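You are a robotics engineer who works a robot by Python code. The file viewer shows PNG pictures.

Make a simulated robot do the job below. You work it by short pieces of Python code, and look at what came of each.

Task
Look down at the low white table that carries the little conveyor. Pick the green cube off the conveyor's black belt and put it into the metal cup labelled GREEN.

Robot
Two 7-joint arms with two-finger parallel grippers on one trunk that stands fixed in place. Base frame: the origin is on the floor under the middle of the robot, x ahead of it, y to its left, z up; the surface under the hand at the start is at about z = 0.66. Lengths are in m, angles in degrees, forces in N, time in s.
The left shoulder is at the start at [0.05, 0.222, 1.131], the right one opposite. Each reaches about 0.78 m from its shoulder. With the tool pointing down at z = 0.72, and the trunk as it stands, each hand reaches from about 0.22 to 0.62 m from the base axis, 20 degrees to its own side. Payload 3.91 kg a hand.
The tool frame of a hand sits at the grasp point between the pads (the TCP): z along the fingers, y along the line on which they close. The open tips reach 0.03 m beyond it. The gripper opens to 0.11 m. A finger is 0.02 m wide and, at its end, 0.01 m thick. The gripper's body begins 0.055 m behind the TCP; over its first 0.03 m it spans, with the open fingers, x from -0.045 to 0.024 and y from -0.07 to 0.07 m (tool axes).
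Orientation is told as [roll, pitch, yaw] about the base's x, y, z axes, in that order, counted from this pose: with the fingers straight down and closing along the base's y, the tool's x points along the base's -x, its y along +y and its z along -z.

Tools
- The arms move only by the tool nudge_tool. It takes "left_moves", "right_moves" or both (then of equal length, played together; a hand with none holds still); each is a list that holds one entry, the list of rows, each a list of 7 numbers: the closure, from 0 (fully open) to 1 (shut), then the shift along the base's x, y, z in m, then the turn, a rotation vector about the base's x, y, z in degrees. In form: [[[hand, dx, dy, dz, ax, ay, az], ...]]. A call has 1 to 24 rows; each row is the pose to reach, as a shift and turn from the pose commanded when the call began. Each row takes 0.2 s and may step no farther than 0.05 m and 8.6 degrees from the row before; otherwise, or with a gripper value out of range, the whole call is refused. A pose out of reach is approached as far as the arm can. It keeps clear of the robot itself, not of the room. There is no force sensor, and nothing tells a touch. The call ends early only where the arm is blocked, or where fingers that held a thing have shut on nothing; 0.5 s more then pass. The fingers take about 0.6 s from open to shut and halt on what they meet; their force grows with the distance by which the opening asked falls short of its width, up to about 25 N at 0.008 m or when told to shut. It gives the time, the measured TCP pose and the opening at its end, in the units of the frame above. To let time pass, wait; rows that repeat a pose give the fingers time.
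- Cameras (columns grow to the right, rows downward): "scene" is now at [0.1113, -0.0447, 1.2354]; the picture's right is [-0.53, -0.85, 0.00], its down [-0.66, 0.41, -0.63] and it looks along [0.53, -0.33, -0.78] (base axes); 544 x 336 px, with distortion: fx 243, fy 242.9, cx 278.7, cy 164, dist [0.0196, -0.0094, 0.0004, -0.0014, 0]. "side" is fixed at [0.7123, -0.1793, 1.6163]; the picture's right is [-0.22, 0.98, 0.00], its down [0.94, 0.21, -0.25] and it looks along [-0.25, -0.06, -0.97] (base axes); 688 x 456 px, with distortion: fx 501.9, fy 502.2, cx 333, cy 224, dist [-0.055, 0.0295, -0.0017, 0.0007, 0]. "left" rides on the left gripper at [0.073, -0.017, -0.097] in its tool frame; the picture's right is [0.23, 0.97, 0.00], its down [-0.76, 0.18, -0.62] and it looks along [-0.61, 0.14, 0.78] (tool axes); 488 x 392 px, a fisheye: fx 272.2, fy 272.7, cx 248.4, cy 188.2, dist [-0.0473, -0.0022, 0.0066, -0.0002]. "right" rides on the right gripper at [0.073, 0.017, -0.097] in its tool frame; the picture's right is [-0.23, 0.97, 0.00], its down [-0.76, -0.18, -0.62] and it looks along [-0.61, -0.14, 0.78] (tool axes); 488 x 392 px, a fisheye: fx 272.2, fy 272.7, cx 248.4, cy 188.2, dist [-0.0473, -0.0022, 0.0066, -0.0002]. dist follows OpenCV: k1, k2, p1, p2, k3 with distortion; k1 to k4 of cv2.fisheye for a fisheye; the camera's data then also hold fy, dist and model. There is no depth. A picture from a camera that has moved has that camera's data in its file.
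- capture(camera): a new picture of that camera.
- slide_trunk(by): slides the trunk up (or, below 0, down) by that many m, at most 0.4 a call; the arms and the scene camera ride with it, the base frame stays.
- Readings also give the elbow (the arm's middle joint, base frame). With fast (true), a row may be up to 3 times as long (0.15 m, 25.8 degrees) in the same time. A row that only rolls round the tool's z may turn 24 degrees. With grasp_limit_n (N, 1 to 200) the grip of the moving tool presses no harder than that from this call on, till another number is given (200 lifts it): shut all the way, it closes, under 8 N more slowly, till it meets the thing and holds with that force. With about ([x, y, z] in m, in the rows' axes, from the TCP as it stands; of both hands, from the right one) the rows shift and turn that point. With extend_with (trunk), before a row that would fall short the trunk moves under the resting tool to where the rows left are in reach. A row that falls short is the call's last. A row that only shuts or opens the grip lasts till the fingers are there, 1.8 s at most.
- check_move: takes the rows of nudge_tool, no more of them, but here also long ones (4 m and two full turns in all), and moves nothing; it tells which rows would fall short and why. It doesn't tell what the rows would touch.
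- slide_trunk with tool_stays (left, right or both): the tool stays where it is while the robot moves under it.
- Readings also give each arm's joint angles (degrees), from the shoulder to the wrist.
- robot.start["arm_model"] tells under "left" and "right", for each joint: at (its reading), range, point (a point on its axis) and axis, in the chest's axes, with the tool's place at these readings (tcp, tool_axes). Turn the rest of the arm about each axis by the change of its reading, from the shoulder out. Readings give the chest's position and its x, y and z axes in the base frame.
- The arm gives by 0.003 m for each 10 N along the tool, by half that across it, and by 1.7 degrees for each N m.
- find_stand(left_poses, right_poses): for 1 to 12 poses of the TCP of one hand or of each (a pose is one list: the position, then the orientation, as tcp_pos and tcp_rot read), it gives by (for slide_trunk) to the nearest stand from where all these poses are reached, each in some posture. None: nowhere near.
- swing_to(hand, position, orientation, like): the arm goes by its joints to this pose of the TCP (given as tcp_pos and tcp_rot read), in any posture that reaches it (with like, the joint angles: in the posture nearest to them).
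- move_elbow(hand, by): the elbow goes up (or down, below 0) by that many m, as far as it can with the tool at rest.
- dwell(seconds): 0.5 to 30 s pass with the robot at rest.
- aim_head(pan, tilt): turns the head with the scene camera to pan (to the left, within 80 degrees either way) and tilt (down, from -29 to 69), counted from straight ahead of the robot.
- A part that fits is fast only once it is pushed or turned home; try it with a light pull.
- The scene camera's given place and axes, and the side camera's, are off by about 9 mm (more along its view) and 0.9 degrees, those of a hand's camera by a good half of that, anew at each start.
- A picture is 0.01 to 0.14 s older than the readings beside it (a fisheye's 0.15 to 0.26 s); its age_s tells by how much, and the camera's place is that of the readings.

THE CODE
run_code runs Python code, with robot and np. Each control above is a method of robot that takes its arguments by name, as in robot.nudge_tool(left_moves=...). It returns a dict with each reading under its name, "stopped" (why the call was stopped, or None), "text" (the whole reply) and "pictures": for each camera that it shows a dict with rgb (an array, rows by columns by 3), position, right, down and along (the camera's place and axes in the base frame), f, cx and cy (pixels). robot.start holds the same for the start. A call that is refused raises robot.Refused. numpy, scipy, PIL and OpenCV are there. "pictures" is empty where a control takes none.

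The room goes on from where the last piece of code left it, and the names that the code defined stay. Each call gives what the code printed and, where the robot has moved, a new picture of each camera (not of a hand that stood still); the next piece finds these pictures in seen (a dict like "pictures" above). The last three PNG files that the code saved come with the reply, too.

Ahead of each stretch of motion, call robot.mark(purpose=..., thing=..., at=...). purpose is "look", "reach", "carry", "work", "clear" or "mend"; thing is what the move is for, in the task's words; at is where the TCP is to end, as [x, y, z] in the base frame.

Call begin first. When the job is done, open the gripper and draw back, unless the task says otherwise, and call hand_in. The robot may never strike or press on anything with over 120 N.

Request:
begin()

```text
The code runs in /workdir/runs/start0.
clock: 0.0
left_tcp_pos: [0.4452, -0.0223, 1.05]
left_tcp_rot: [0.0, 0.1, 0.0]
left_grip_width: 0.1102
left_joint angles: [106.5, 8.0, -91.8, 79.4, -74.0, 93.5, -108.3]
left_elbow: [0.3353, 0.2448, 1.2116]
right_tcp_pos: [0.4046, -0.3851, 1.0848]
right_tcp_rot: [0.1, 0.0, -0.2]
right_grip_width: 0.11
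right_joint angles: [-19.4, 125.2, 21.5, 97.6, -57.4, 84.3, -161.4]
right_elbow: [0.1246, -0.4598, 1.2914]
trunk travel left (down, up): [-0.373, 0.109]
chest position: [-0.0002, -0.0003, 1.131]
chest axes: [[1.0, -0.0002, 0.0], [0.0002, 1.0, 0.0], [0.0, 0.0, 1.0]]
head pan, tilt: [-32.1, 51.0]
at 0 s; pictures: scene, right, left, side
```

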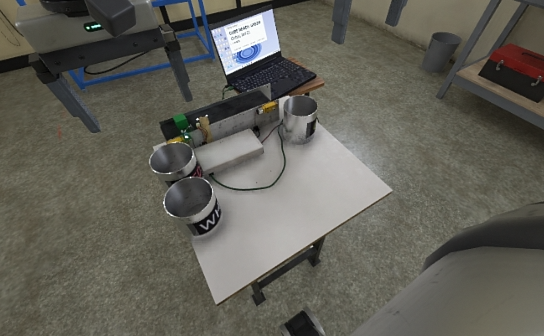

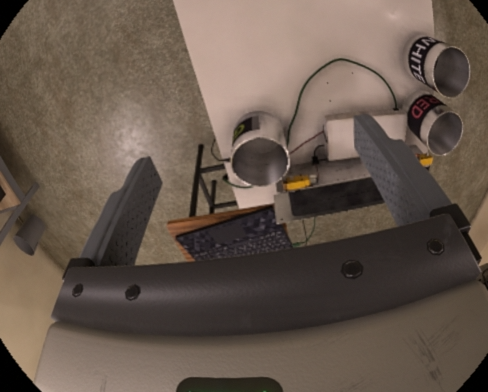

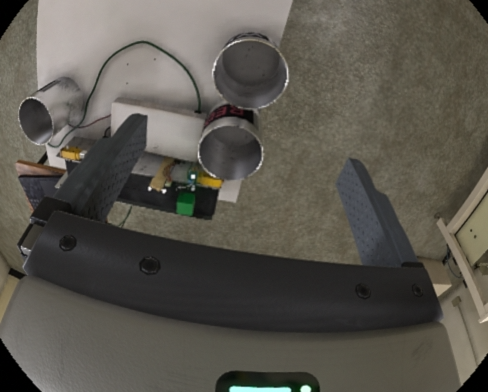

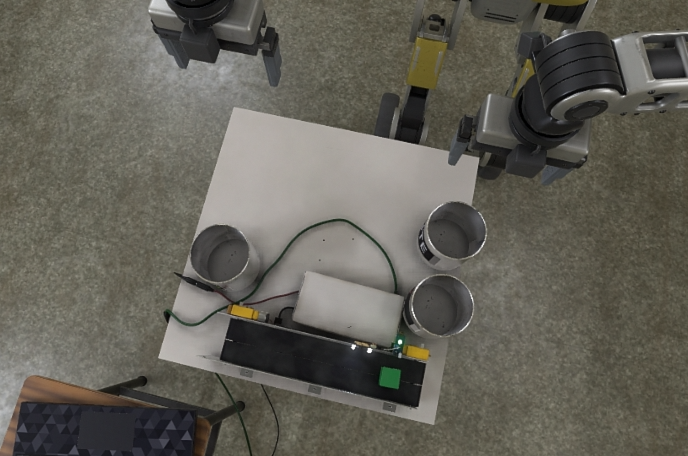

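```python
import cv2
from PIL import Image
P=robot.start['pictures']
for k,v in P.items():
    print(k,{a:b for a,b in v.items() if a!='rgb'})
def crop(im,box,s,name):
    x0,y0,x1,y1=box
    c=cv2.resize(np.array(im)[y0:y1,x0:x1],None,fx=s,fy=s,interpolation=cv2.INTER_CUBIC)
    Image.fromarray(c).save(name)
crop(P['scene']['rgb'],(130,70,340,250),5,'a.png')
crop(P['side']['rgb'],(150,180,500,430),4,'b.png')
crop(P['right']['rgb'],(200,20,488,230),4,'c.png')
```

```text
scene {'position': array([ 0.1113, -0.0447,  1.2354]), 'right': array([-0.531 , -0.8474,  0.    ]), 'down': array([-0.6586,  0.4127, -0.6293]), 'along': array([ 0.5332, -0.3341, -0.7772]), 'f': 243.0, 'cx': 278.7, 'cy': 164.0, 'fy': 242.9, 'dist': array([ 0.0196, -0.0094,  0.0004, -0.0014,  0.    ]), 'model': 'radial', 'age_s': 0.036}
right {'position': array([ 0.3313, -0.3689,  1.1826]), 'right': array([0.2282, 0.9736, 0.0016]), 'down': array([ 0.7609, -0.1793,  0.6236]), 'along': array([ 0.6075, -0.1411, -0.7817]), 'f': 272.2, 'cx': 248.4, 'cy': 188.2, 'fy': 272.7, 'dist': array([-0.0473, -0.0022,  0.0066, -0.0002]), 'model': 'fisheye', 'age_s': 0.201}
left {'position': array([ 0.3719, -0.0387,  1.147 ]), 'right': array([-0.2269,  0.9739,  0.0011]), 'down': array([0.7615, 0.1767, 0.6236]), 'along': array([ 0.6072,  0.1424, -0.7818]), 'f': 272.2, 'cx': 248.4, 'cy': 188.2, 'fy': 272.7, 'dist': array([-0.0473, -0.0022,  0.0066, -0.0002]), 'model': 'fisheye', 'age_s': 0.205}
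side {'position': array([ 0.7123, -0.1793,  1.6163]), 'right': array([-0.2215,  0.9752,  0.    ]), 'down': array([ 0.9435,  0.2143, -0.2528]), 'along': array([-0.2465, -0.056 , -0.9675]), 'f': 501.9, 'cx': 333.0, 'cy': 224.0, 'fy': 502.2, 'dist': array([-0.055 ,  0.0295, -0.0017,  0.0007,  0.    ]), 'model': 'radial', 'age_s': 0.11}
at 0 s; pictures: a.png, b.png, c.png
```

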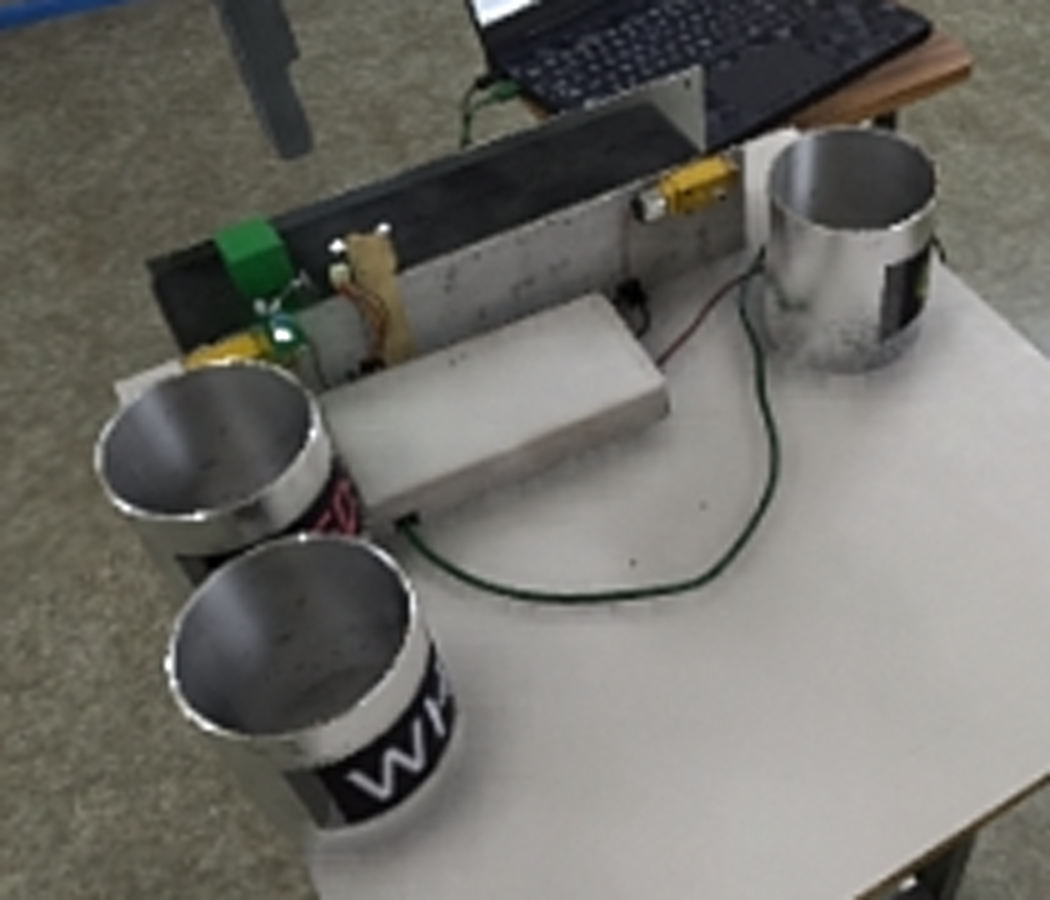

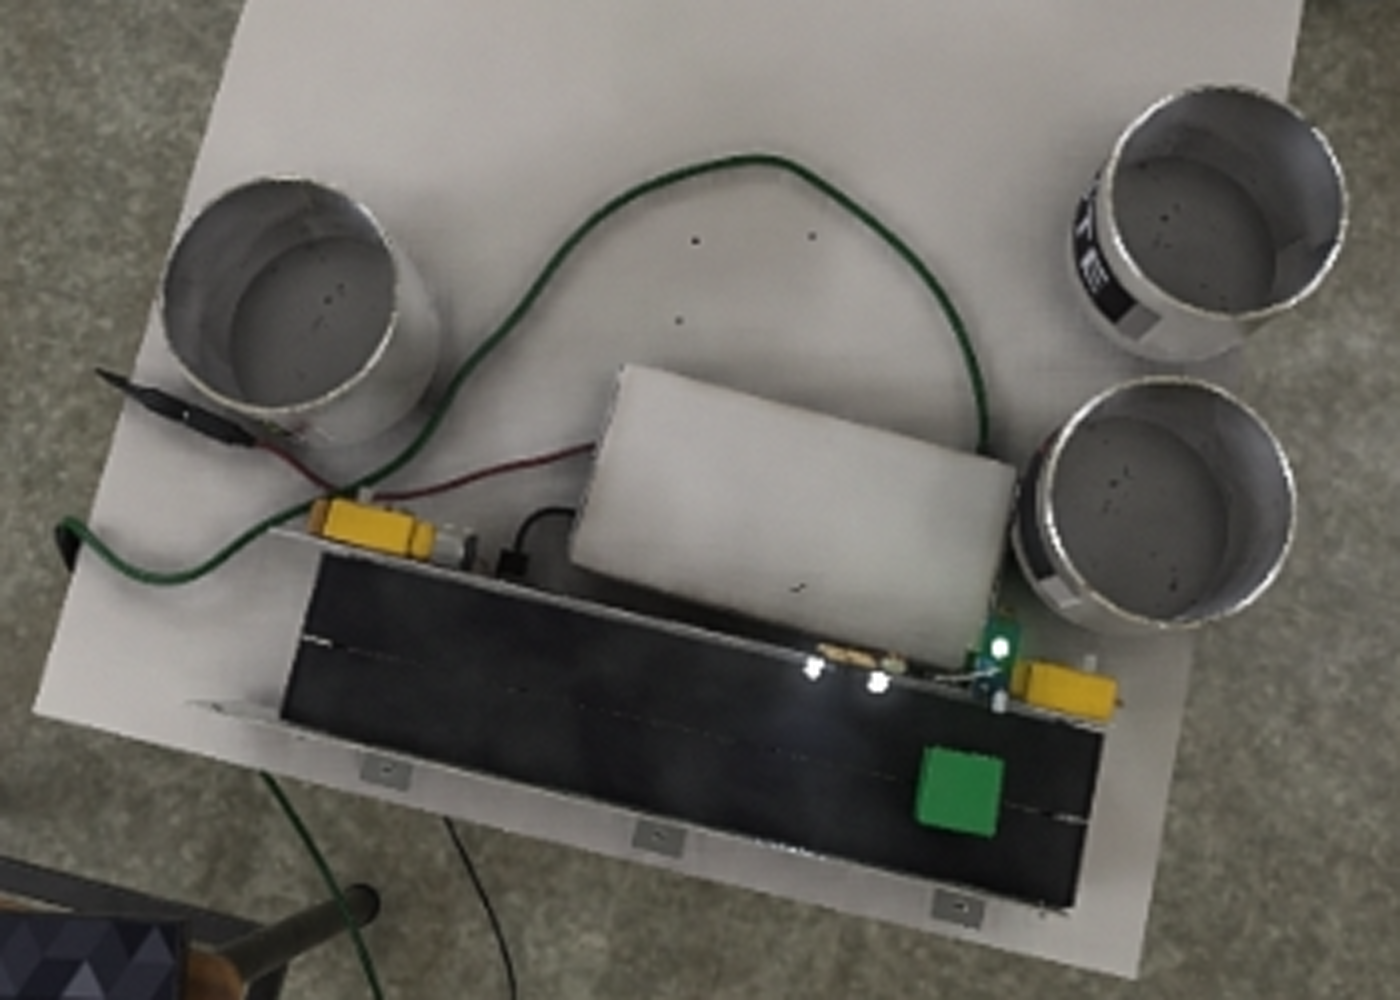

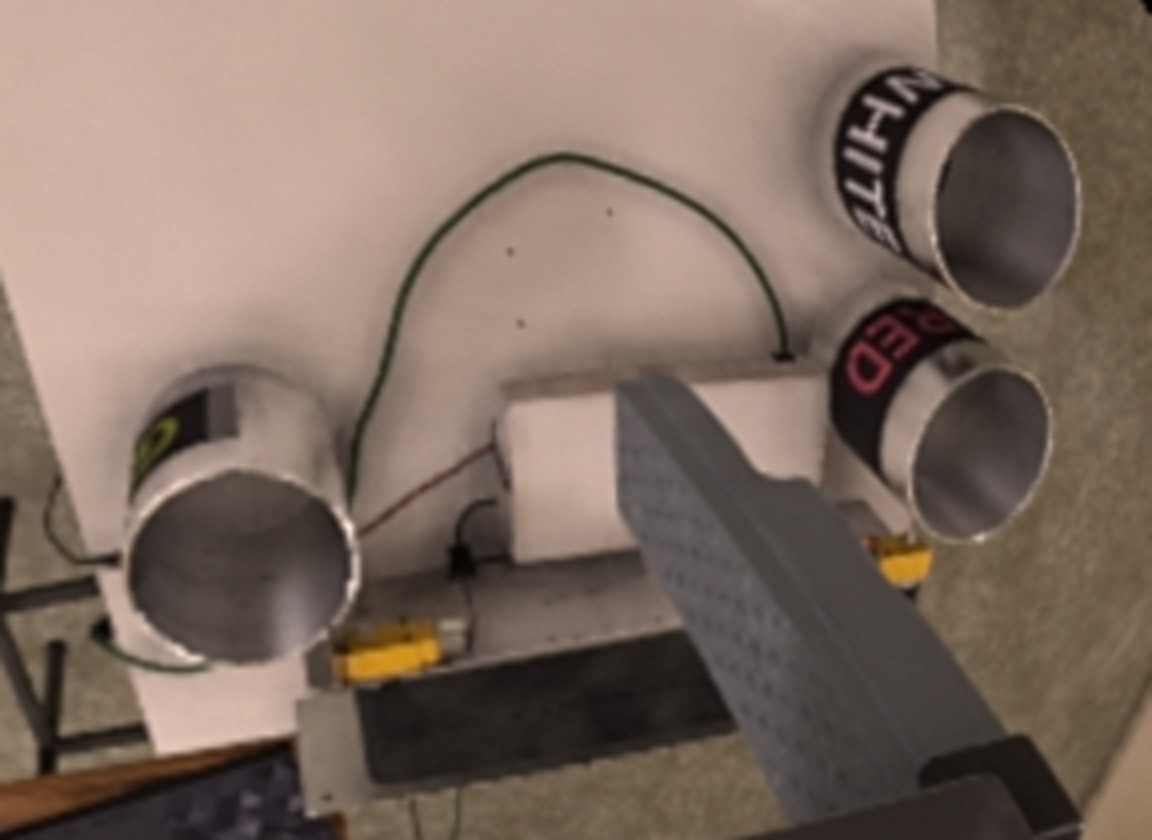

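```python
def K(c): return np.array([[c['f'],0,c['cx']],[0,c['fy'],c['cy']],[0,0,1.]])
def Rm(c): return np.stack([c['right'],c['down'],c['along']],1)
def ray(c,uv):
    p=np.array(uv,float).reshape(1,1,2)
    if c['model']=='fisheye': n=cv2.fisheye.undistortPoints(p,K(c),np.array(c['dist'],float))
    else: n=cv2.undistortPoints(p,K(c),np.array(c['dist'],float))
    d=Rm(c)@np.array([*n.ravel(),1]); return np.array(c['position']),d/np.linalg.norm(d)
def proj(c,X):
    X=np.atleast_2d(X).astype(float); Y=(X-c['position'])@Rm(c)
    if c['model']=='fisheye': p,_=cv2.fisheye.projectPoints(Y.reshape(-1,1,3),np.zeros(3),np.zeros(3),K(c),np.array(c['dist'],float))
    else: p,_=cv2.projectPoints(Y,np.zeros(3),np.zeros(3),K(c),np.array(c['dist'],float))
    return p.reshape(-1,2)
def tri(obs):
    A=np.zeros((3,3));b=np.zeros(3);rs=[ray(c,uv) for c,uv in obs]
    for o,d in rs:
        M=np.eye(3)-np.outer(d,d);A+=M;b+=M@o
    X=np.linalg.solve(A,b)
    return X.round(4),[round(float(np.linalg.norm(np.cross(X-o,d))),4) for o,d in rs]
def onz(c,uv,z):
    o,d=ray(c,uv); return (o+d*(z-o[2])/d[2]).round(4)
crop(P['left']['rgb'],(140,140,260,240),9,'a.png')
crop(P['scene']['rgb'],(150,100,230,160),13,'b.png')
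crop(P['side']['rgb'],(345,325,445,425),10,'c.png')
```

```text
at 0 s; pictures: a.png, b.png, c.png
```

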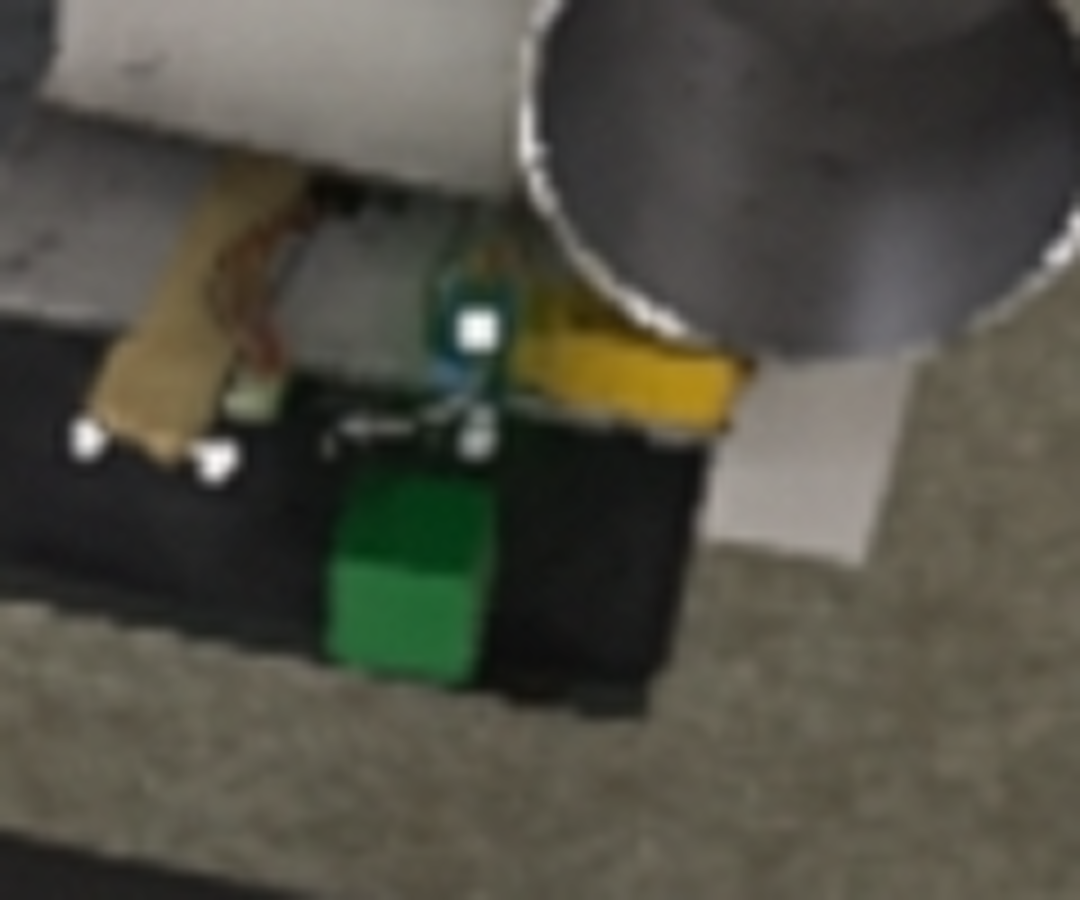

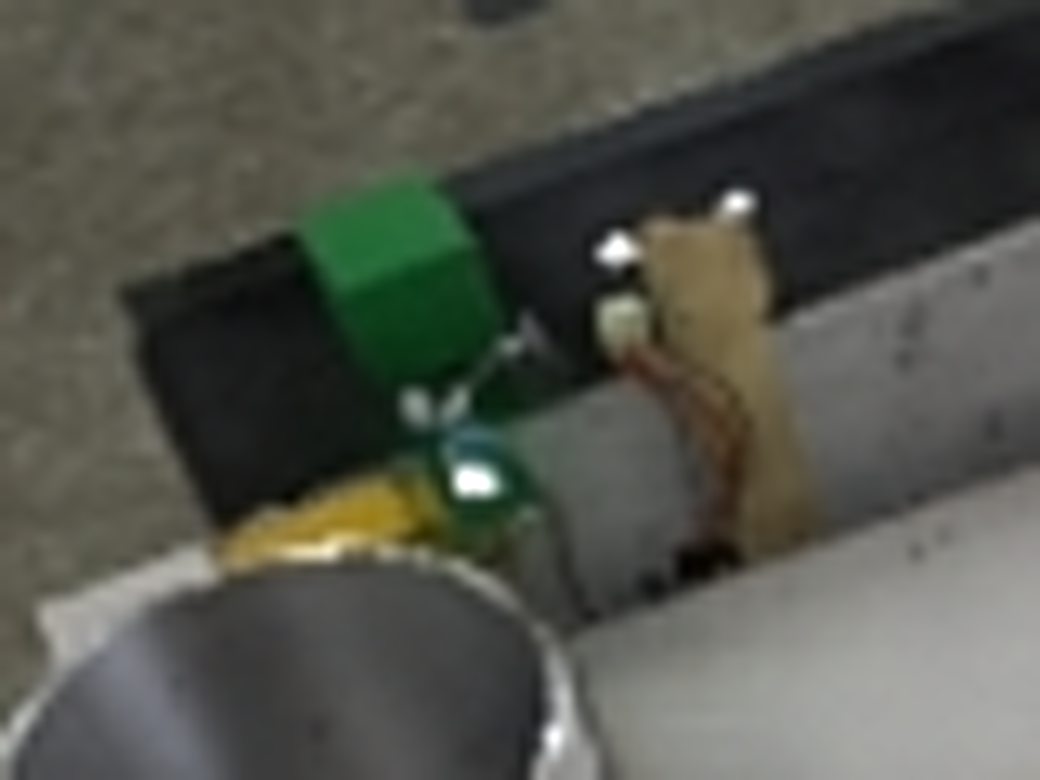

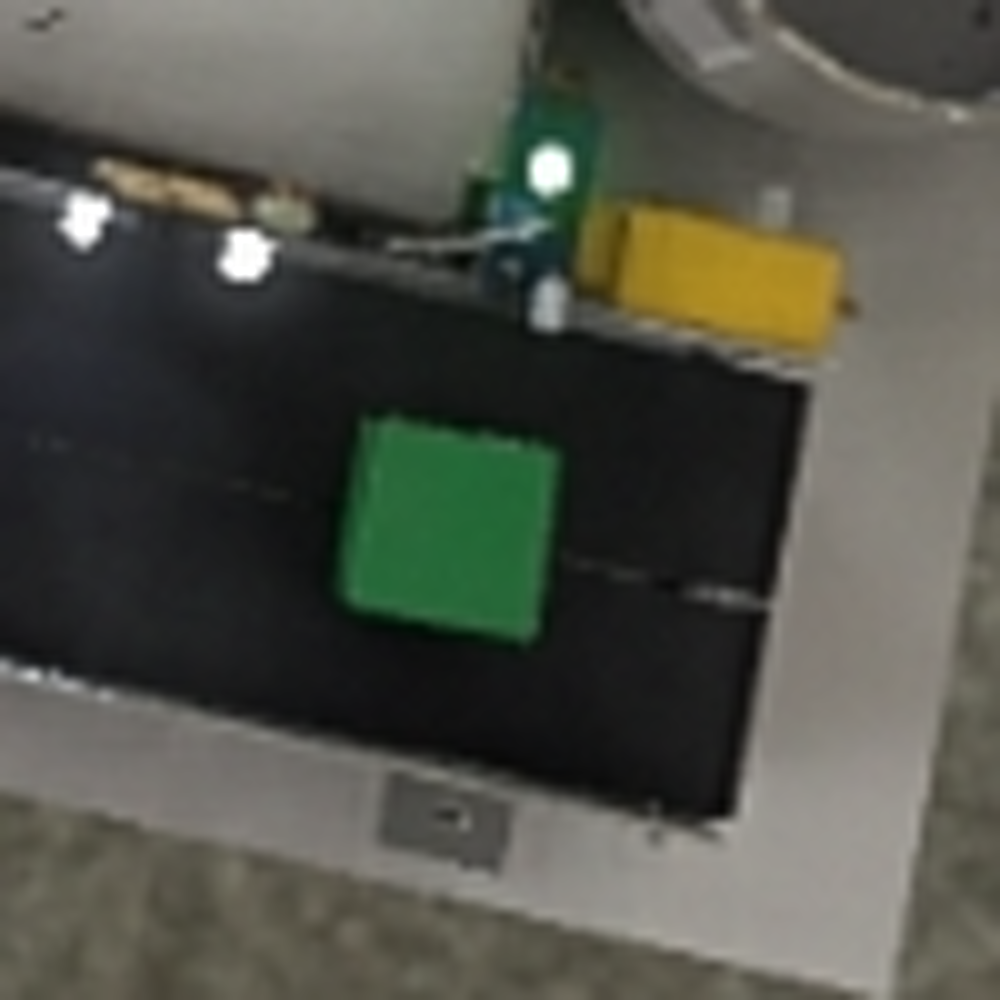

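```python
def u(box,s): return lambda x,y:(box[0]+(x+.5)/s-.5,box[1]+(y+.5)/s-.5)
L=u((140,140),9);S=u((150,100),13);D=u((345,325),10)
S2=u((130,70),5);D2=u((150,180),4);R2=u((200,20),4)
pts={
'cube_near_r':dict(left=L(330,560),scene=S(478,247),side=D(368,418)),
'cube_near_l':dict(left=L(482,577),scene=S(337,290),side=D(563,447)),
'cube_far_l':dict(left=L(470,684),scene=S(297,215),side=D(538,641)),
'cube_far_r':dict(left=L(326,665),scene=S(425,172),side=D(346,610)),
'led1':dict(left=L(87,438),scene=S(737,203),side=D(85,220)),
'led2':dict(left=L(214,461),scene=S(617,249),side=D(245,255)),
'led3':dict(left=L(477,330),scene=S(475,482),side=D(549,168)),
'led4':dict(left=L(477,437),scene=S(415,405),side=D(549,310)),
'belt_far_l':dict(left=L(648,712),scene=S(122,295),side=D(728,830)),
'tab_far_l':dict(left=L(862,565),scene=S(38,605),side=D2(1137,977)),
'dot1':dict(scene=S2(703,505),side=D2(695,240),right=R2(510,251)),
'dot2':dict(scene=S2(632,563),side=D2(812,236),right=R2(610,211)),
'tab_near_r':dict(scene=(392,190),side=(233.5,107.5)),
'tab_near_l':dict(scene=(216,303),side=(479,157)),
'box_near_r':dict(scene=S2(665,383),side=D2(625,365),right=R2(507,403)),
'box_far_r':dict(scene=S2(597,292),side=D2(572,560),right=R2(515,562)),
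'tab_far_r':dict(side=D2(35,711),right=R2(157,754)),
}
for n,o in pts.items(): print(n,*tri([(P[k],v) for k,v in o.items()]))
crop(P['left']['rgb'],(0,20,300,240),4,'a.png')
```

```text
cube_near_r [ 0.7142 -0.1005  0.7769] [0.0079, 0.0087, 0.0018]
cube_near_l [ 0.7113 -0.0691  0.7792] [0.0074, 0.0087, 0.0016]
cube_far_l [ 0.7415 -0.0685  0.7794] [0.0074, 0.0098, 0.0028]
cube_far_r [ 0.7439 -0.0988  0.7781] [0.0071, 0.0087, 0.0024]
led1 [ 0.6934 -0.1528  0.7791] [0.0069, 0.0088, 0.0026]
led2 [ 0.6932 -0.1256  0.7787] [0.007, 0.0082, 0.002]
led3 [ 0.6674 -0.0774  0.7545] [0.0069, 0.0085, 0.0022]
led4 [ 0.6902 -0.0738  0.7605] [0.0065, 0.0083, 0.0023]
belt_far_l [ 0.7645 -0.029   0.7569] [0.0069, 0.009, 0.0023]
tab_far_l [0.7918 0.0221 0.6609] [0.0083, 0.0105, 0.0026]
dot1 [ 0.5026 -0.25    0.6629] [0.0087, 0.0044, 0.0052]
dot2 [ 0.488  -0.1943  0.6632] [0.0085, 0.004, 0.0051]
tab_near_r [ 0.2618 -0.5029  0.6589] [0.0082, 0.0082]
tab_near_l [0.2626 0.0205 0.6575] [0.0057, 0.0057]
box_near_r [ 0.574  -0.2669  0.6934] [0.0083, 0.0053, 0.0038]
box_far_r [ 0.6674 -0.2697  0.6957] [0.0083, 0.0055, 0.005]
tab_far_r [ 0.791  -0.4974  0.6645] [0.004, 0.004]
at 0 s; pictures: a.png
```

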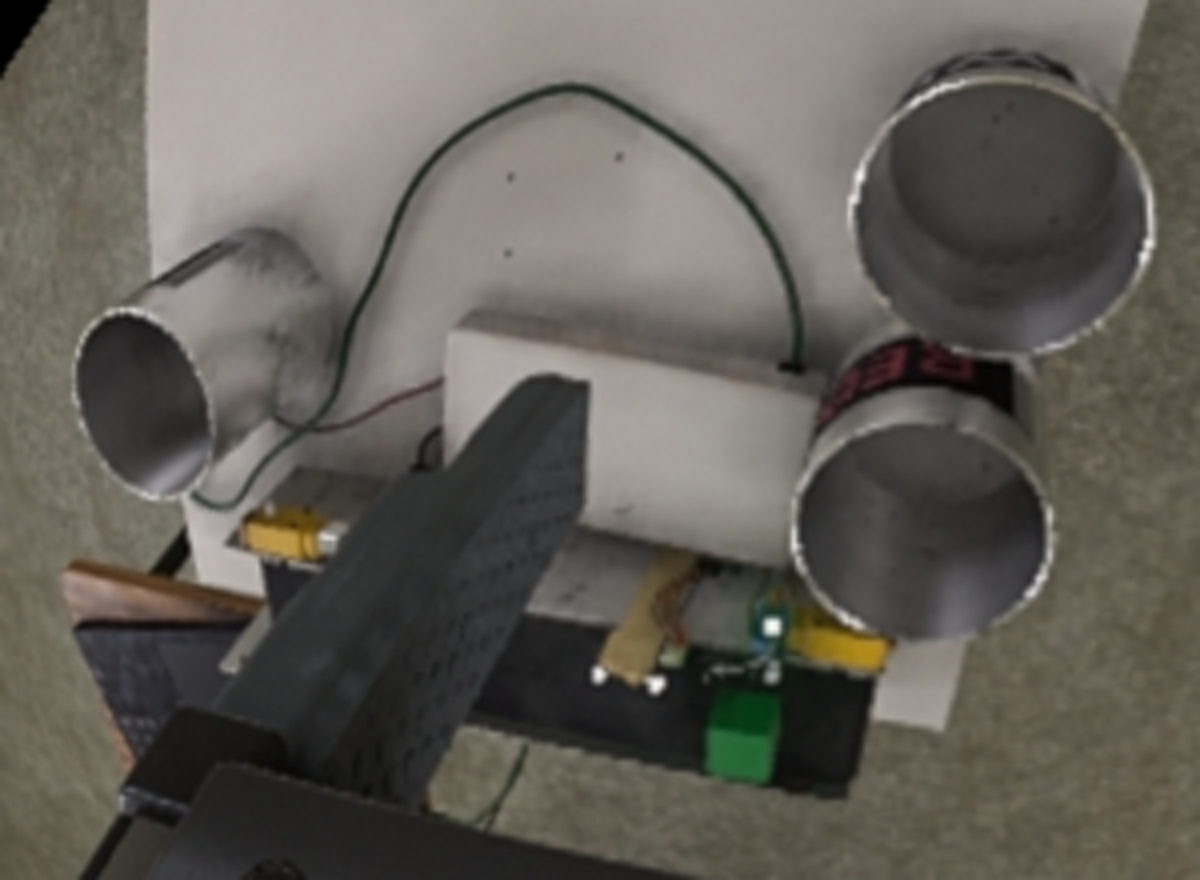

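```python
from scipy.optimize import least_squares
from scipy.spatial.transform import Rotation as Rot
L2=u((0,20),4)
pts['dot1']['left']=L2(511,177);pts['dot2']['left']=L2(619,157)
pts['dot3']=dict(left=L2(508,253),side=D2(679,320),right=R2(521,323))
pts['box_near_r']['left']=L2(450,331)
cams=['scene','side','left','right']
def adj(c,p):
    d=dict(c);R=Rot.from_rotvec(p[3:]).as_matrix()
    d['position']=np.array(c['position'])+p[:3]
    for k in('right','down','along'): d[k]=R@np.array(c[k])
    return d
names=list(pts)
X0=np.array([tri([(P[k],v) for k,v in pts[n].items()])[0] for n in names])
def res(x):
    r=[];C={k:adj(P[k],x[6*i:6*i+6]) for i,k in enumerate(cams)}
    for i,k in enumerate(cams):
        s=1 if i<2 else .55
        r+=list(x[6*i:6*i+3]/(.006*s))+list(x[6*i+3:6*i+6]/(np.radians(.55)*s))
    X=x[24:].reshape(-1,3)
    for n,Xi in zip(names,X):
        for k,v in pts[n].items(): r+=list((proj(C[k],Xi)[0]-v)/.5)
    return np.array(r)
sol=least_squares(res,np.r_[np.zeros(24),X0.ravel()],loss='soft_l1')
C={k:adj(P[k],sol.x[6*i:6*i+6]) for i,k in enumerate(cams)}
for i,k in enumerate(cams): print(k,sol.x[6*i:6*i+3].round(4),np.degrees(sol.x[6*i+3:6*i+6]).round(2))
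for n,Xi in zip(names,sol.x[24:].reshape(-1,3)): print(n,Xi.round(4))
print(np.abs(res(sol.x)[24:]).max()*.5)
def fitrim(obs,x0):
    def f(x):
        r=[]
        for c,ps in obs:
            for p in ps:
                o,d=ray(c,p);q=o+d*(x[2]-o[2])/d[2]; r.append(np.linalg.norm(q[:2]-x[:2])-x[3])
        return r
    s=least_squares(f,x0);return s.x.round(4),np.abs(s.fun).max().round(4)
print('green',fitrim([(C['side'],[D2(*p) for p in[(285,177),(162,300),(270,412),(398,280),(365,212),(195,378),(360,373),(200,210)]]),
 (C['left'],[L2(*p) for p in[(125,310),(76,375),(160,497),(213,420),(185,345),(100,455)]]),
 (C['right'],[R2(*p) for p in[(240,467),(126,565),(245,664),(358,570)]]),
 (C['scene'],[S2(*p) for p in[(850,127),(768,180),(855,230),(938,180)]])],[.57,-.43,.77,.05]))
print('red',fitrim([(C['side'],[D2(*p) for p in[(1175,378),(1045,505),(1165,626),(1296,505)]]),
 (C['left'],[L2(*p) for p in[(920,420),(795,530),(925,640),(1052,535)]]),
 (C['scene'],[S2(*p) for p in[(230,362),(98,460),(190,518),(320,420)]])],[.6,-.03,.77,.05]))
for pitch in (0,-10,-20,-30,-40):
    for yaw in (0,):
        try: print(pitch,yaw,robot.find_stand(right_poses=[[.728,-.084,.785,0,pitch,yaw],[.728,-.084,.86,0,pitch,yaw],[.57,-.43,.80,0,0,0]])['text'])
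        except Exception as e: print(e)
print(robot.start['arm_model']['right'])
```

```text
scene [ 0.0035  0.0032 -0.0001] [ 0.68 -0.44  0.01]
side [0.0008 0.0017 0.0042] [-0.18 -0.01 -0.13]
left [-0.0015 -0.0024  0.0012] [-0.14  0.05 -0.24]
right [ 0.0002  0.0006 -0.0027] [0.01 0.1  0.31]
cube_near_r [ 0.7145 -0.0995  0.7817]
cube_near_l [ 0.712  -0.068   0.7829]
cube_far_l [ 0.7424 -0.0671  0.7834]
cube_far_r [ 0.7444 -0.0978  0.7828]
led1 [ 0.6937 -0.1513  0.7833]
led2 [ 0.6935 -0.1244  0.783 ]
led3 [ 0.6679 -0.0762  0.7591]
led4 [ 0.6908 -0.0727  0.7648]
belt_far_l [ 0.7656 -0.0278  0.7604]
tab_far_l [0.7927 0.023  0.666 ]
dot1 [ 0.5045 -0.2464  0.6636]
dot2 [ 0.4897 -0.1909  0.6641]
tab_near_r [ 0.2656 -0.4975  0.6594]
tab_near_l [0.2674 0.0243 0.6673]
box_near_r [ 0.5761 -0.2632  0.6933]
box_far_r [ 0.6692 -0.266   0.696 ]
tab_far_r [ 0.7915 -0.4975  0.6618]
dot3 [ 0.5446 -0.2451  0.6639]
0.5237303999471123
green (array([ 0.5908, -0.407 ,  0.7782,  0.0508]), np.float64(0.0023))
red (array([ 0.5949, -0.0202,  0.7791,  0.0518]), np.float64(0.002))
0 0 by: None
-10 0 by: None
-20 0 by: None
-30 0 by: None
-40 0 by: None
{'at': [-19.35, 125.22, 21.46, 97.62, -57.42, 84.31, -161.35], 'range': [[-66.0, 170.0], [-23.0, 147.0], [-147.0, 147.0], [2.0, 144.0], [-164.0, 164.0], [-115.0, 115.0], [-172.0, 172.0]], 'point': [[0.05, -0.1578, 0.0], [0.05, -0.2222, 0.0], [0.0671, -0.2952, 0.0486], [0.1264, -0.4611, 0.1614], [0.2197, -0.4475, 0.1631], [0.4044, -0.3853, 0.1438], [0.4045, -0.3853, 0.0888]], 'axis': [[0.0, -1.0, 0.0], [-0.9435, 0.0, 0.3314], [0.1911, -0.8169, 0.5442], [-0.0932, 0.5368, 0.8386], [0.9432, 0.3174, -0.0983], [-0.319, 0.9478, 0.0], [0.0008, 0.0002, -1.0]], 'slides': [False, False, False, False, False, False, False], 'tcp': [0.4046, -0.3853, -0.0462], 'tool_axes':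 [[-1.0, 0.0008, -0.0008], [0.0008, 1.0, 0.0002], [0.0008, 0.0002, -1.0]]}
at 0 s; pictures: scene, side
```

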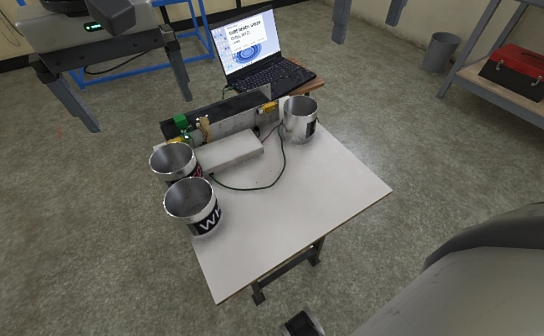

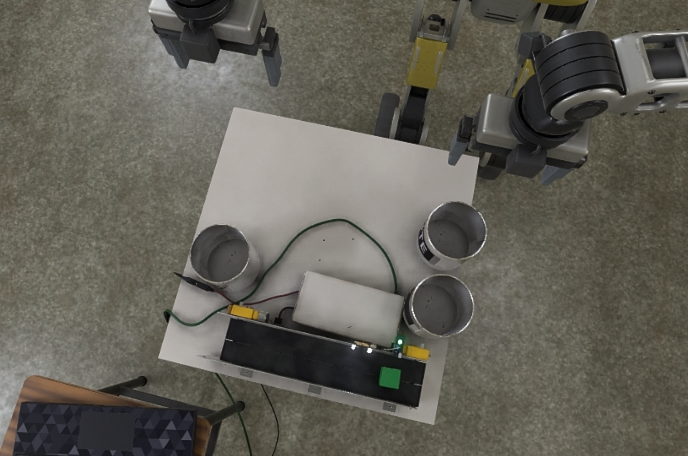

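```python
crop(P['scene']['rgb'],(0,0,210,140),5,'a.png')
crop(P['side']['rgb'],(430,20,620,200),5,'b.png')
crop(P['side']['rgb'],(130,0,300,100),6,'c.png')
AM=robot.start['arm_model']
def fk(q,side='right',zc=1.131):
    m=AM[side];R=np.eye(3);t=np.zeros(3);ps=[]
    for i in range(7):
        p=np.array(m['point'][i]);a=np.array(m['axis'][i],float);a/=np.linalg.norm(a)
        ps.append(R@p+t+[0,0,zc])
        Ri=Rot.from_rotvec(a*np.radians(q[i]-m['at'][i])).as_matrix()
        t=t+R@(p-Ri@p);R=R@Ri
    return R@np.array(m['tcp'])+t+[0,0,zc],R@np.array(m['tool_axes']).T,np.array(ps)
for e in (2,10,20,30,40,50):
    q=list(AM['right']['at']);q[3]=e;ps=fk(q)[2];print(e,np.linalg.norm(ps[5]-ps[1]))
for pitch in (25,30,35,40,45):
    th=np.radians(pitch);x=.728-.023*np.sin(th)
    for nm,o in (('cam under',[0,-pitch,4]),('cam over',[0,pitch,184])):
        print(pitch,nm,robot.find_stand(right_poses=[[x,-.084,.786]+o,[x-.02,-.084,.85]+o])['text'])
for pitch in (0,5,10):
    for nm,o in (('cam under',[0,-pitch,-30]),('cam over',[0,pitch,160])):
        print('cup',pitch,nm,robot.find_stand(right_poses=[[.591,-.407,.735]+o,[.591,-.407,.85]+o])['text'])
```

```text
2 0.5861926648420557
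10 0.5868406185575294
20 0.583632081355953
30 0.5759829634723234
40 0.5639515284983978
50 0.5476294258241617
25 cam under by: None
25 cam over by: None
30 cam under by: None
30 cam over by: None
35 cam under by: None
35 cam over by: None
40 cam under by: -0.2
40 cam over by: -0.2
45 cam under by: -0.2
45 cam over by: -0.2
cup 0 cam under by: None
cup 0 cam over by: None
cup 5 cam under by: None
cup 5 cam over by: None
cup 10 cam under by: -0.1
cup 10 cam over by: -0.1
at 0 s; pictures: scene, side, a.png, b.png, c.png
```

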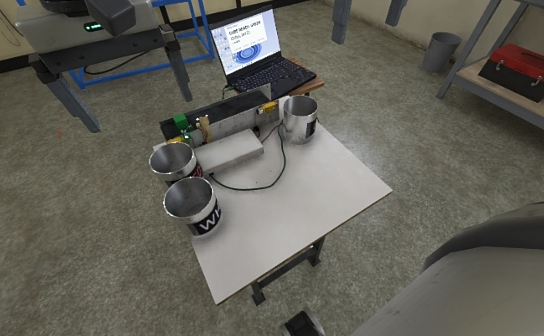

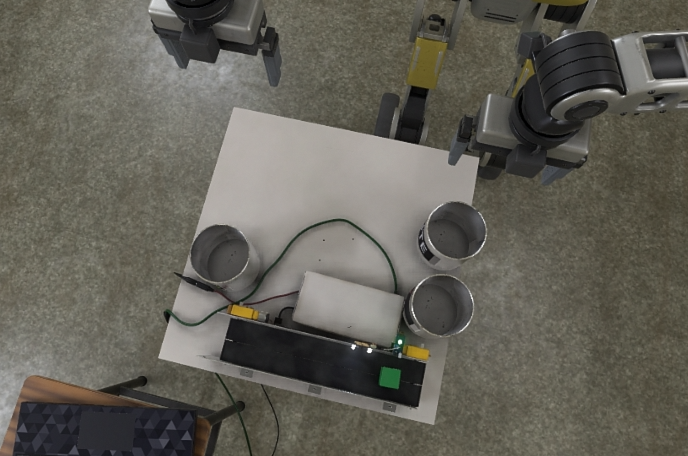

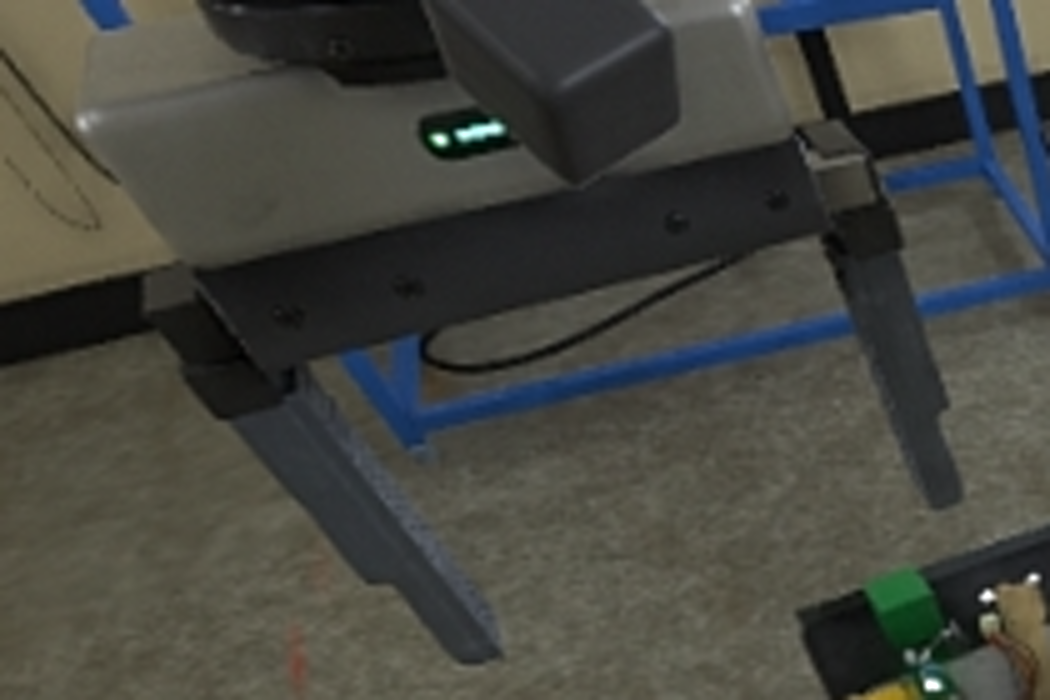

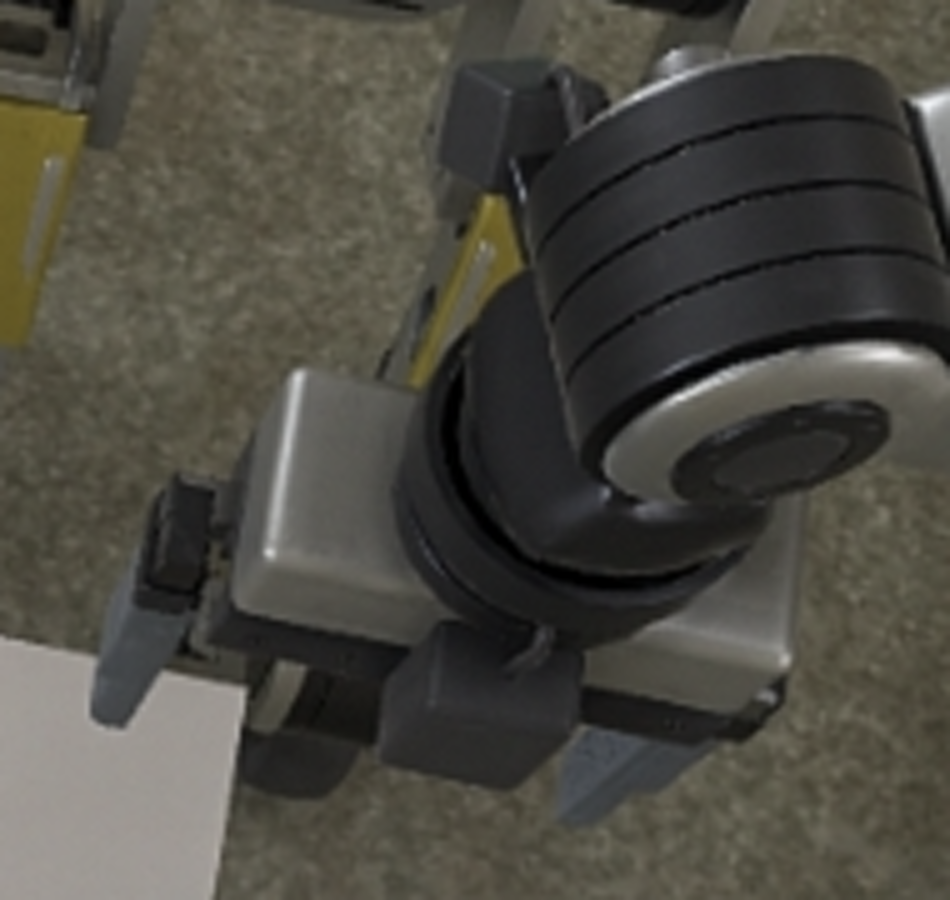

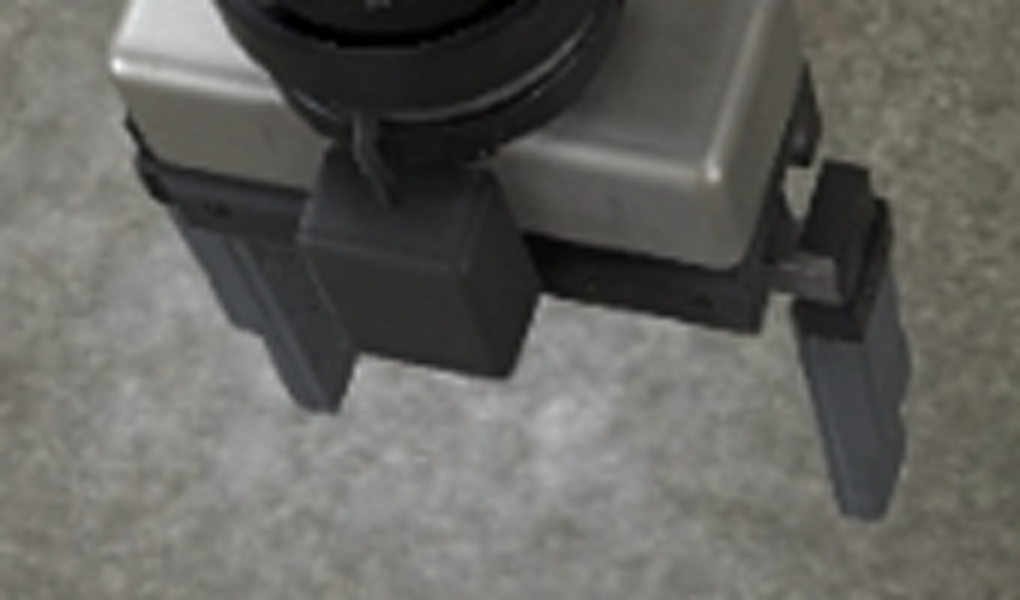

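```python
S3=u((0,0),5);D3=u((430,20),5)
tl=np.array(robot.start['left_tcp_pos']);R0=np.diag([-1,1,-1.])
for nm,a,b in(('rear_top_r',S3(668,28),D3(460,65)),('rear_low_r',S3(682,118),D3(440,120)),('body_r',S3(742,8),D3(297,372)),('tip r',S3(945,505),D3(108,722)),('tip l',S3(480,660),D3(578,825))):
    X,e=tri([(C['scene'],a),(C['side'],b)]);print(nm,(R0@(X-tl)).round(4),e)
# rays of housing corners in tool frame at different tool x
for nm,a in(('low corner',S3(580,185)),('rear top l',S3(562,90)),('low r',S3(682,118)),('front l',S3(447,75))):
    o,d=ray(C['scene'],a);o=R0@(o-tl);d=R0@d
    print(nm,[tuple((o+d*(x-o[0])/d[0]).round(3)) for x in(.06,.07,.08,.09,.10)])
def Rtool(r,p,y): return Rot.from_euler('xyz',[r,p,y],degrees=True).as_matrix()@R0
def ik(pos,R,zc,ez,q0):
    def f(q):
        p,Rq,ps=fk(q,'right',zc)
        return np.r_[(p-pos)*100,Rot.from_matrix(Rq@R.T).as_rotvec()*20,(ps[3][2]-ez)*5]
    s=least_squares(f,q0);return s.x.round(0),round(s.cost,4),fk(s.x,'right',zc)[2][3].round(3)
q0=np.array(AM['right']['at'])
for zc in(.97,):
  for ez in(.90,.95,1.0,1.03):
    print(zc,ez,ik(np.array([.713,-.084,.786]),Rtool(0,-40,4),zc,ez,q0))
  for ez in(.90,.95,1.0,1.03):
    print('cup',zc,ez,ik(np.array([.591,-.407,.74]),Rtool(0,-10,-20),zc,ez,q0))
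```

```text
rear_top_r [ 0.0923 -0.0362 -0.118 ] [0.0008, 0.0008]
rear_low_r [ 0.0884 -0.0341 -0.1046] [0.0003, 0.0003]
body_r [ 0.0248 -0.0559 -0.0997] [0.0006, 0.0006]
tip r [-0.0011 -0.0619  0.0372] [0.0017, 0.0017]
tip l [-0.0025  0.0628  0.0374] [0.0002, 0.0002]
low corner [(np.float64(0.06), np.float64(-0.015), np.float64(-0.088)), (np.float64(0.07), np.float64(-0.015), np.float64(-0.092)), (np.float64(0.08), np.float64(-0.015), np.float64(-0.096)), (np.float64(0.09), np.float64(-0.015), np.float64(-0.099)), (np.float64(0.1), np.float64(-0.016), np.float64(-0.103))]
rear top l [(np.float64(0.06), np.float64(-0.019), np.float64(-0.103)), (np.float64(0.07), np.float64(-0.019), np.float64(-0.106)), (np.float64(0.08), np.float64(-0.019), np.float64(-0.109)), (np.float64(0.09), np.float64(-0.019), np.float64(-0.112)), (np.float64(0.1), np.float64(-0.019), np.float64(-0.115))]
low r [(np.float64(0.06), np.float64(-0.036), np.float64(-0.095)), (np.float64(0.07), np.float64(-0.035), np.float64(-0.098)), (np.float64(0.08), np.float64(-0.034), np.float64(-0.102)), (np.float64(0.09), np.float64(-0.034), np.float64(-0.105)), (np.float64(0.1), np.float64(-0.033), np.float64(-0.108))]
front l [(np.float64(0.06), np.float64(-0.005), np.float64(-0.108)), (np.float64(0.07), np.float64(-0.005), np.float64(-0.111)), (np.float64(0.08), np.float64(-0.006), np.float64(-0.114)), (np.float64(0.09), np.float64(-0.006), np.float64(-0.117)), (np.float64(0.1), np.float64(-0.007), np.float64(-0.12))]
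0.97 0.9 (array([-106.,  175.,  122.,   44., -143.,   63., -148.]), np.float64(0.0), array([ 0.34 , -0.231,  0.9  ]))
0.97 0.95 (array([ -94.,  172.,   89.,   44., -117.,   54., -139.]), np.float64(0.0), array([ 0.347, -0.245,  0.95 ]))
0.97 1.0 (array([ -82.,  175.,   57.,   44.,  -88.,   41., -135.]), np.float64(0.0), array([ 0.347, -0.23 ,  1.   ]))
0.97 1.03 (array([ -75.,  183.,   31.,   44.,  -58.,   31., -140.]), np.float64(0.0), array([ 0.341, -0.198,  1.03 ]))
cup 0.97 0.9 (array([-110.,  138.,  124.,   54., -119.,   88., -154.]), np.float64(0.0), array([ 0.273, -0.408,  0.9  ]))
cup 0.97 0.95 (array([ -95.,  135.,   91.,   54.,  -96.,   77., -151.]), np.float64(0.0), array([ 0.273, -0.419,  0.95 ]))
cup 0.97 1.0 (array([ -80.,  138.,   57.,   54.,  -73.,   65., -152.]), np.float64(0.0), array([ 0.281, -0.409,  1.   ]))
cup 0.97 1.03 (array([ -72.,  144.,   35.,   54.,  -54.,   57., -156.]), np.float64(0.0), array([ 0.29 , -0.388,  1.03 ]))
at 0 s; pictures: none, as the robot has not moved
```

```python
rg=np.array(AM['right']['range'])
def ikb(pos,R,zc,ez,q0):
    def f(q):
        p,Rq,ps=fk(q,'right',zc)
        return np.r_[(p-pos)*100,Rot.from_matrix(Rq@R.T).as_rotvec()*20,(ps[3][2]-ez)*5]
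    s=least_squares(f,q0,bounds=(rg[:,0],rg[:,1]));return s.x.round(0),round(s.cost,4),fk(s.x,'right',zc)[2][3].round(3)
q1=np.array([86,10,-91,44,-117,54,-139.])
for nm,p,R in(('pre',[.675,-.087,.85],Rtool(0,-40,4)),('grasp',[.713,-.084,.786],Rtool(0,-40,4)),('overcup',[.585,-.405,.85],Rtool(0,-10,-20)),('cup',[.587,-.405,.74],Rtool(0,-8,-20))):
  for ez in(.95,1.0,1.04):
    print(nm,ez,ikb(np.array(p),R,.971,ez,q1))
def ease(n):
    t=np.arange(1,n+1)/n; return t*t*(3-2*t)
rp=np.array(robot.start['right_tcp_pos'])
rv=np.degrees(Rot.from_matrix(Rtool(0,-40,4)@Rtool(0,0,0).T).as_rotvec())
d=np.array([.675,-.087,.85+.16])-rp
n=14
rr=[[.4*s,*(d*s),*(rv*s)] for s in ease(n)]
ll=[[0,*(np.array([-.04,.22,0])*s),0,0,0] for s in np.r_[ease(9),np.ones(n-9)]]
print(robot.check_move(left_moves=[ll],right_moves=[rr])['text'])
```

```text
pre 0.95 (array([  85.,   16.,  -75.,   63., -128.,   70., -136.]), np.float64(0.0), array([ 0.341, -0.286,  0.95 ]))
pre 1.0 (array([  96.,   17.,  -96.,   63., -112.,   60., -129.]), np.float64(0.0), array([ 0.339, -0.289,  1.   ]))
pre 1.04 (array([ 105.,   14., -114.,   63.,  -99.,   51., -126.]), np.float64(0.0), array([ 0.335, -0.279,  1.04 ]))
grasp 0.95 (array([  86.,    8.,  -90.,   44., -117.,   54., -139.]), np.float64(0.0), array([ 0.347, -0.245,  0.95 ]))
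grasp 1.0 (array([  98.,    5., -123.,   44.,  -89.,   42., -135.]), np.float64(0.0), array([ 0.347, -0.23 ,  1.   ]))
grasp 1.04 (array([ 104.,   -2., -147.,   44.,  -61.,   32., -140.]), np.float64(0.0016), array([ 0.342, -0.201,  1.029]))
overcup 0.95 (array([  82.,   43.,  -57.,   56., -116.,  100., -154.]), np.float64(0.0), array([ 0.279, -0.412,  0.95 ]))
overcup 1.0 (array([  98.,   46.,  -90.,   56.,  -94.,   89., -150.]), np.float64(0.0), array([ 0.269, -0.422,  1.   ]))
overcup 1.04 (array([ 110.,   44., -116.,   56.,  -76.,   79., -151.]), np.float64(0.0), array([ 0.266, -0.416,  1.04 ]))
cup 0.95 (array([  85.,   45.,  -89.,   53.,  -96.,   79., -151.]), np.float64(0.0), array([ 0.275, -0.417,  0.95 ]))
cup 1.0 (array([ 100.,   41., -123.,   53.,  -71.,   67., -153.]), np.float64(0.0), array([ 0.283, -0.406,  1.   ]))
cup 1.04 (array([ 108.,   35., -147.,   53.,  -50.,   59., -158.]), np.float64(0.0007), array([ 0.293, -0.384,  1.032]))
right hand would fall short: row 10, 11, 12, 13, 14 (row 10: joint 1, 2 at its end (1 is at the shoulder); short by 0.037 m and 3.0 degrees; another posture of the arm reaches the last pose; with extend_with the robot looks for a place from which the rows are in reach)
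at 0 s; pictures: scene, side
```

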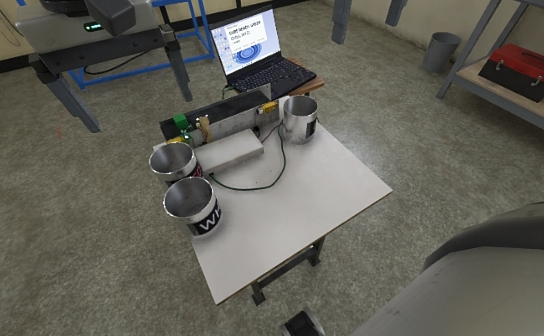

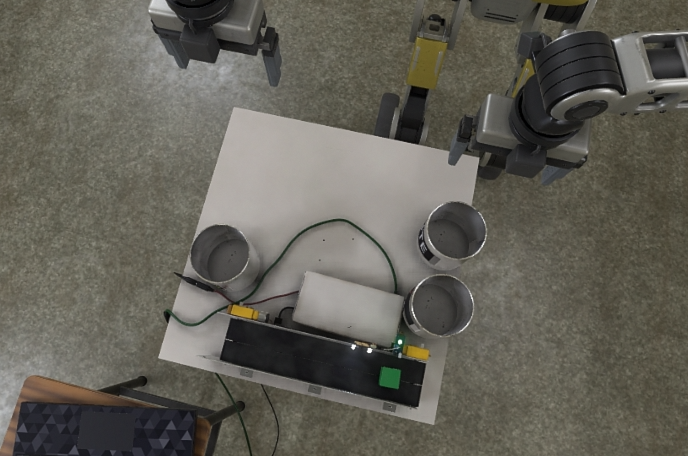

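```python
for qt in ([96,17,-96,63,-112,60,-129],[85,16,-75,63,-128,70,-136]):
    qt=np.array(qt,float);a=fk(q0)[0];b=fk(qt)[0];e=(b-a)/np.linalg.norm(b-a)
    for s in np.linspace(0,1,9):
        p,R,ps=fk(q0+(qt-q0)*s);print(round(s,2),p.round(3),'dev',np.linalg.norm(np.cross(p-a,e)).round(3),'z',R[:,2].round(2),'elbow',ps[3].round(2))
ll=[[0,*(np.array([-.03,.18,0])*s),0,0,0] for s in ease(7)]
print(robot.check_move(left_moves=[ll])['text'])
```

```text
0.0 [ 0.405 -0.385  1.085] dev 0.0 z [ 0.  0. -1.] elbow [ 0.13 -0.46  1.29]
0.12 [ 0.396 -0.472  1.062] dev 0.063 z [ 0.15  0.09 -0.99] elbow [ 0.08 -0.5   1.24]
0.25 [ 0.396 -0.514  1.004] dev 0.127 z [ 0.24  0.18 -0.95] elbow [ 0.06 -0.52  1.17]
0.38 [ 0.422 -0.503  0.934] dev 0.186 z [ 0.29  0.27 -0.92] elbow [ 0.08 -0.52  1.11]
0.5 [ 0.474 -0.445  0.882] dev 0.219 z [ 0.3   0.34 -0.89] elbow [ 0.13 -0.5   1.06]
0.62 [ 0.537 -0.356  0.863] dev 0.213 z [ 0.3   0.36 -0.89] elbow [ 0.19 -0.46  1.04]
0.75 [ 0.596 -0.258  0.882] dev 0.168 z [ 0.33  0.31 -0.89] elbow [ 0.26 -0.42  1.05]
0.88 [ 0.642 -0.166  0.932] dev 0.096 z [ 0.44  0.19 -0.88] elbow [ 0.31 -0.36  1.09]
1.0 [ 0.676 -0.088  1.01 ] dev 0.0 z [ 0.64  0.05 -0.77] elbow [ 0.34 -0.29  1.16]
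0.0 [ 0.405 -0.385  1.085] dev 0.0 z [ 0.  0. -1.] elbow [ 0.13 -0.46  1.29]
0.12 [ 0.398 -0.473  1.066] dev 0.062 z [ 0.15  0.06 -0.99] elbow [ 0.08 -0.5   1.24]
0.25 [ 0.396 -0.522  1.014] dev 0.124 z [ 0.24  0.12 -0.96] elbow [ 0.07 -0.52  1.17]
0.38 [ 0.419 -0.522  0.947] dev 0.184 z [ 0.28  0.19 -0.94] elbow [ 0.08 -0.52  1.1 ]
0.5 [ 0.467 -0.476  0.892] dev 0.222 z [ 0.3   0.24 -0.92] elbow [ 0.12 -0.5   1.05]
0.62 [ 0.531 -0.396  0.867] dev 0.224 z [ 0.31  0.26 -0.91] elbow [ 0.18 -0.46  1.02]
0.75 [ 0.595 -0.296  0.882] dev 0.183 z [ 0.35  0.23 -0.91] elbow [ 0.25 -0.42  1.02]
0.88 [ 0.646 -0.191  0.932] dev 0.106 z [ 0.46  0.14 -0.88] elbow [ 0.31 -0.35  1.06]
1.0 [ 0.677 -0.09   1.011] dev 0.0 z [ 0.64  0.04 -0.76] elbow [ 0.34 -0.29  1.11]
every row is in reach
at 0 s; pictures: scene, side
```

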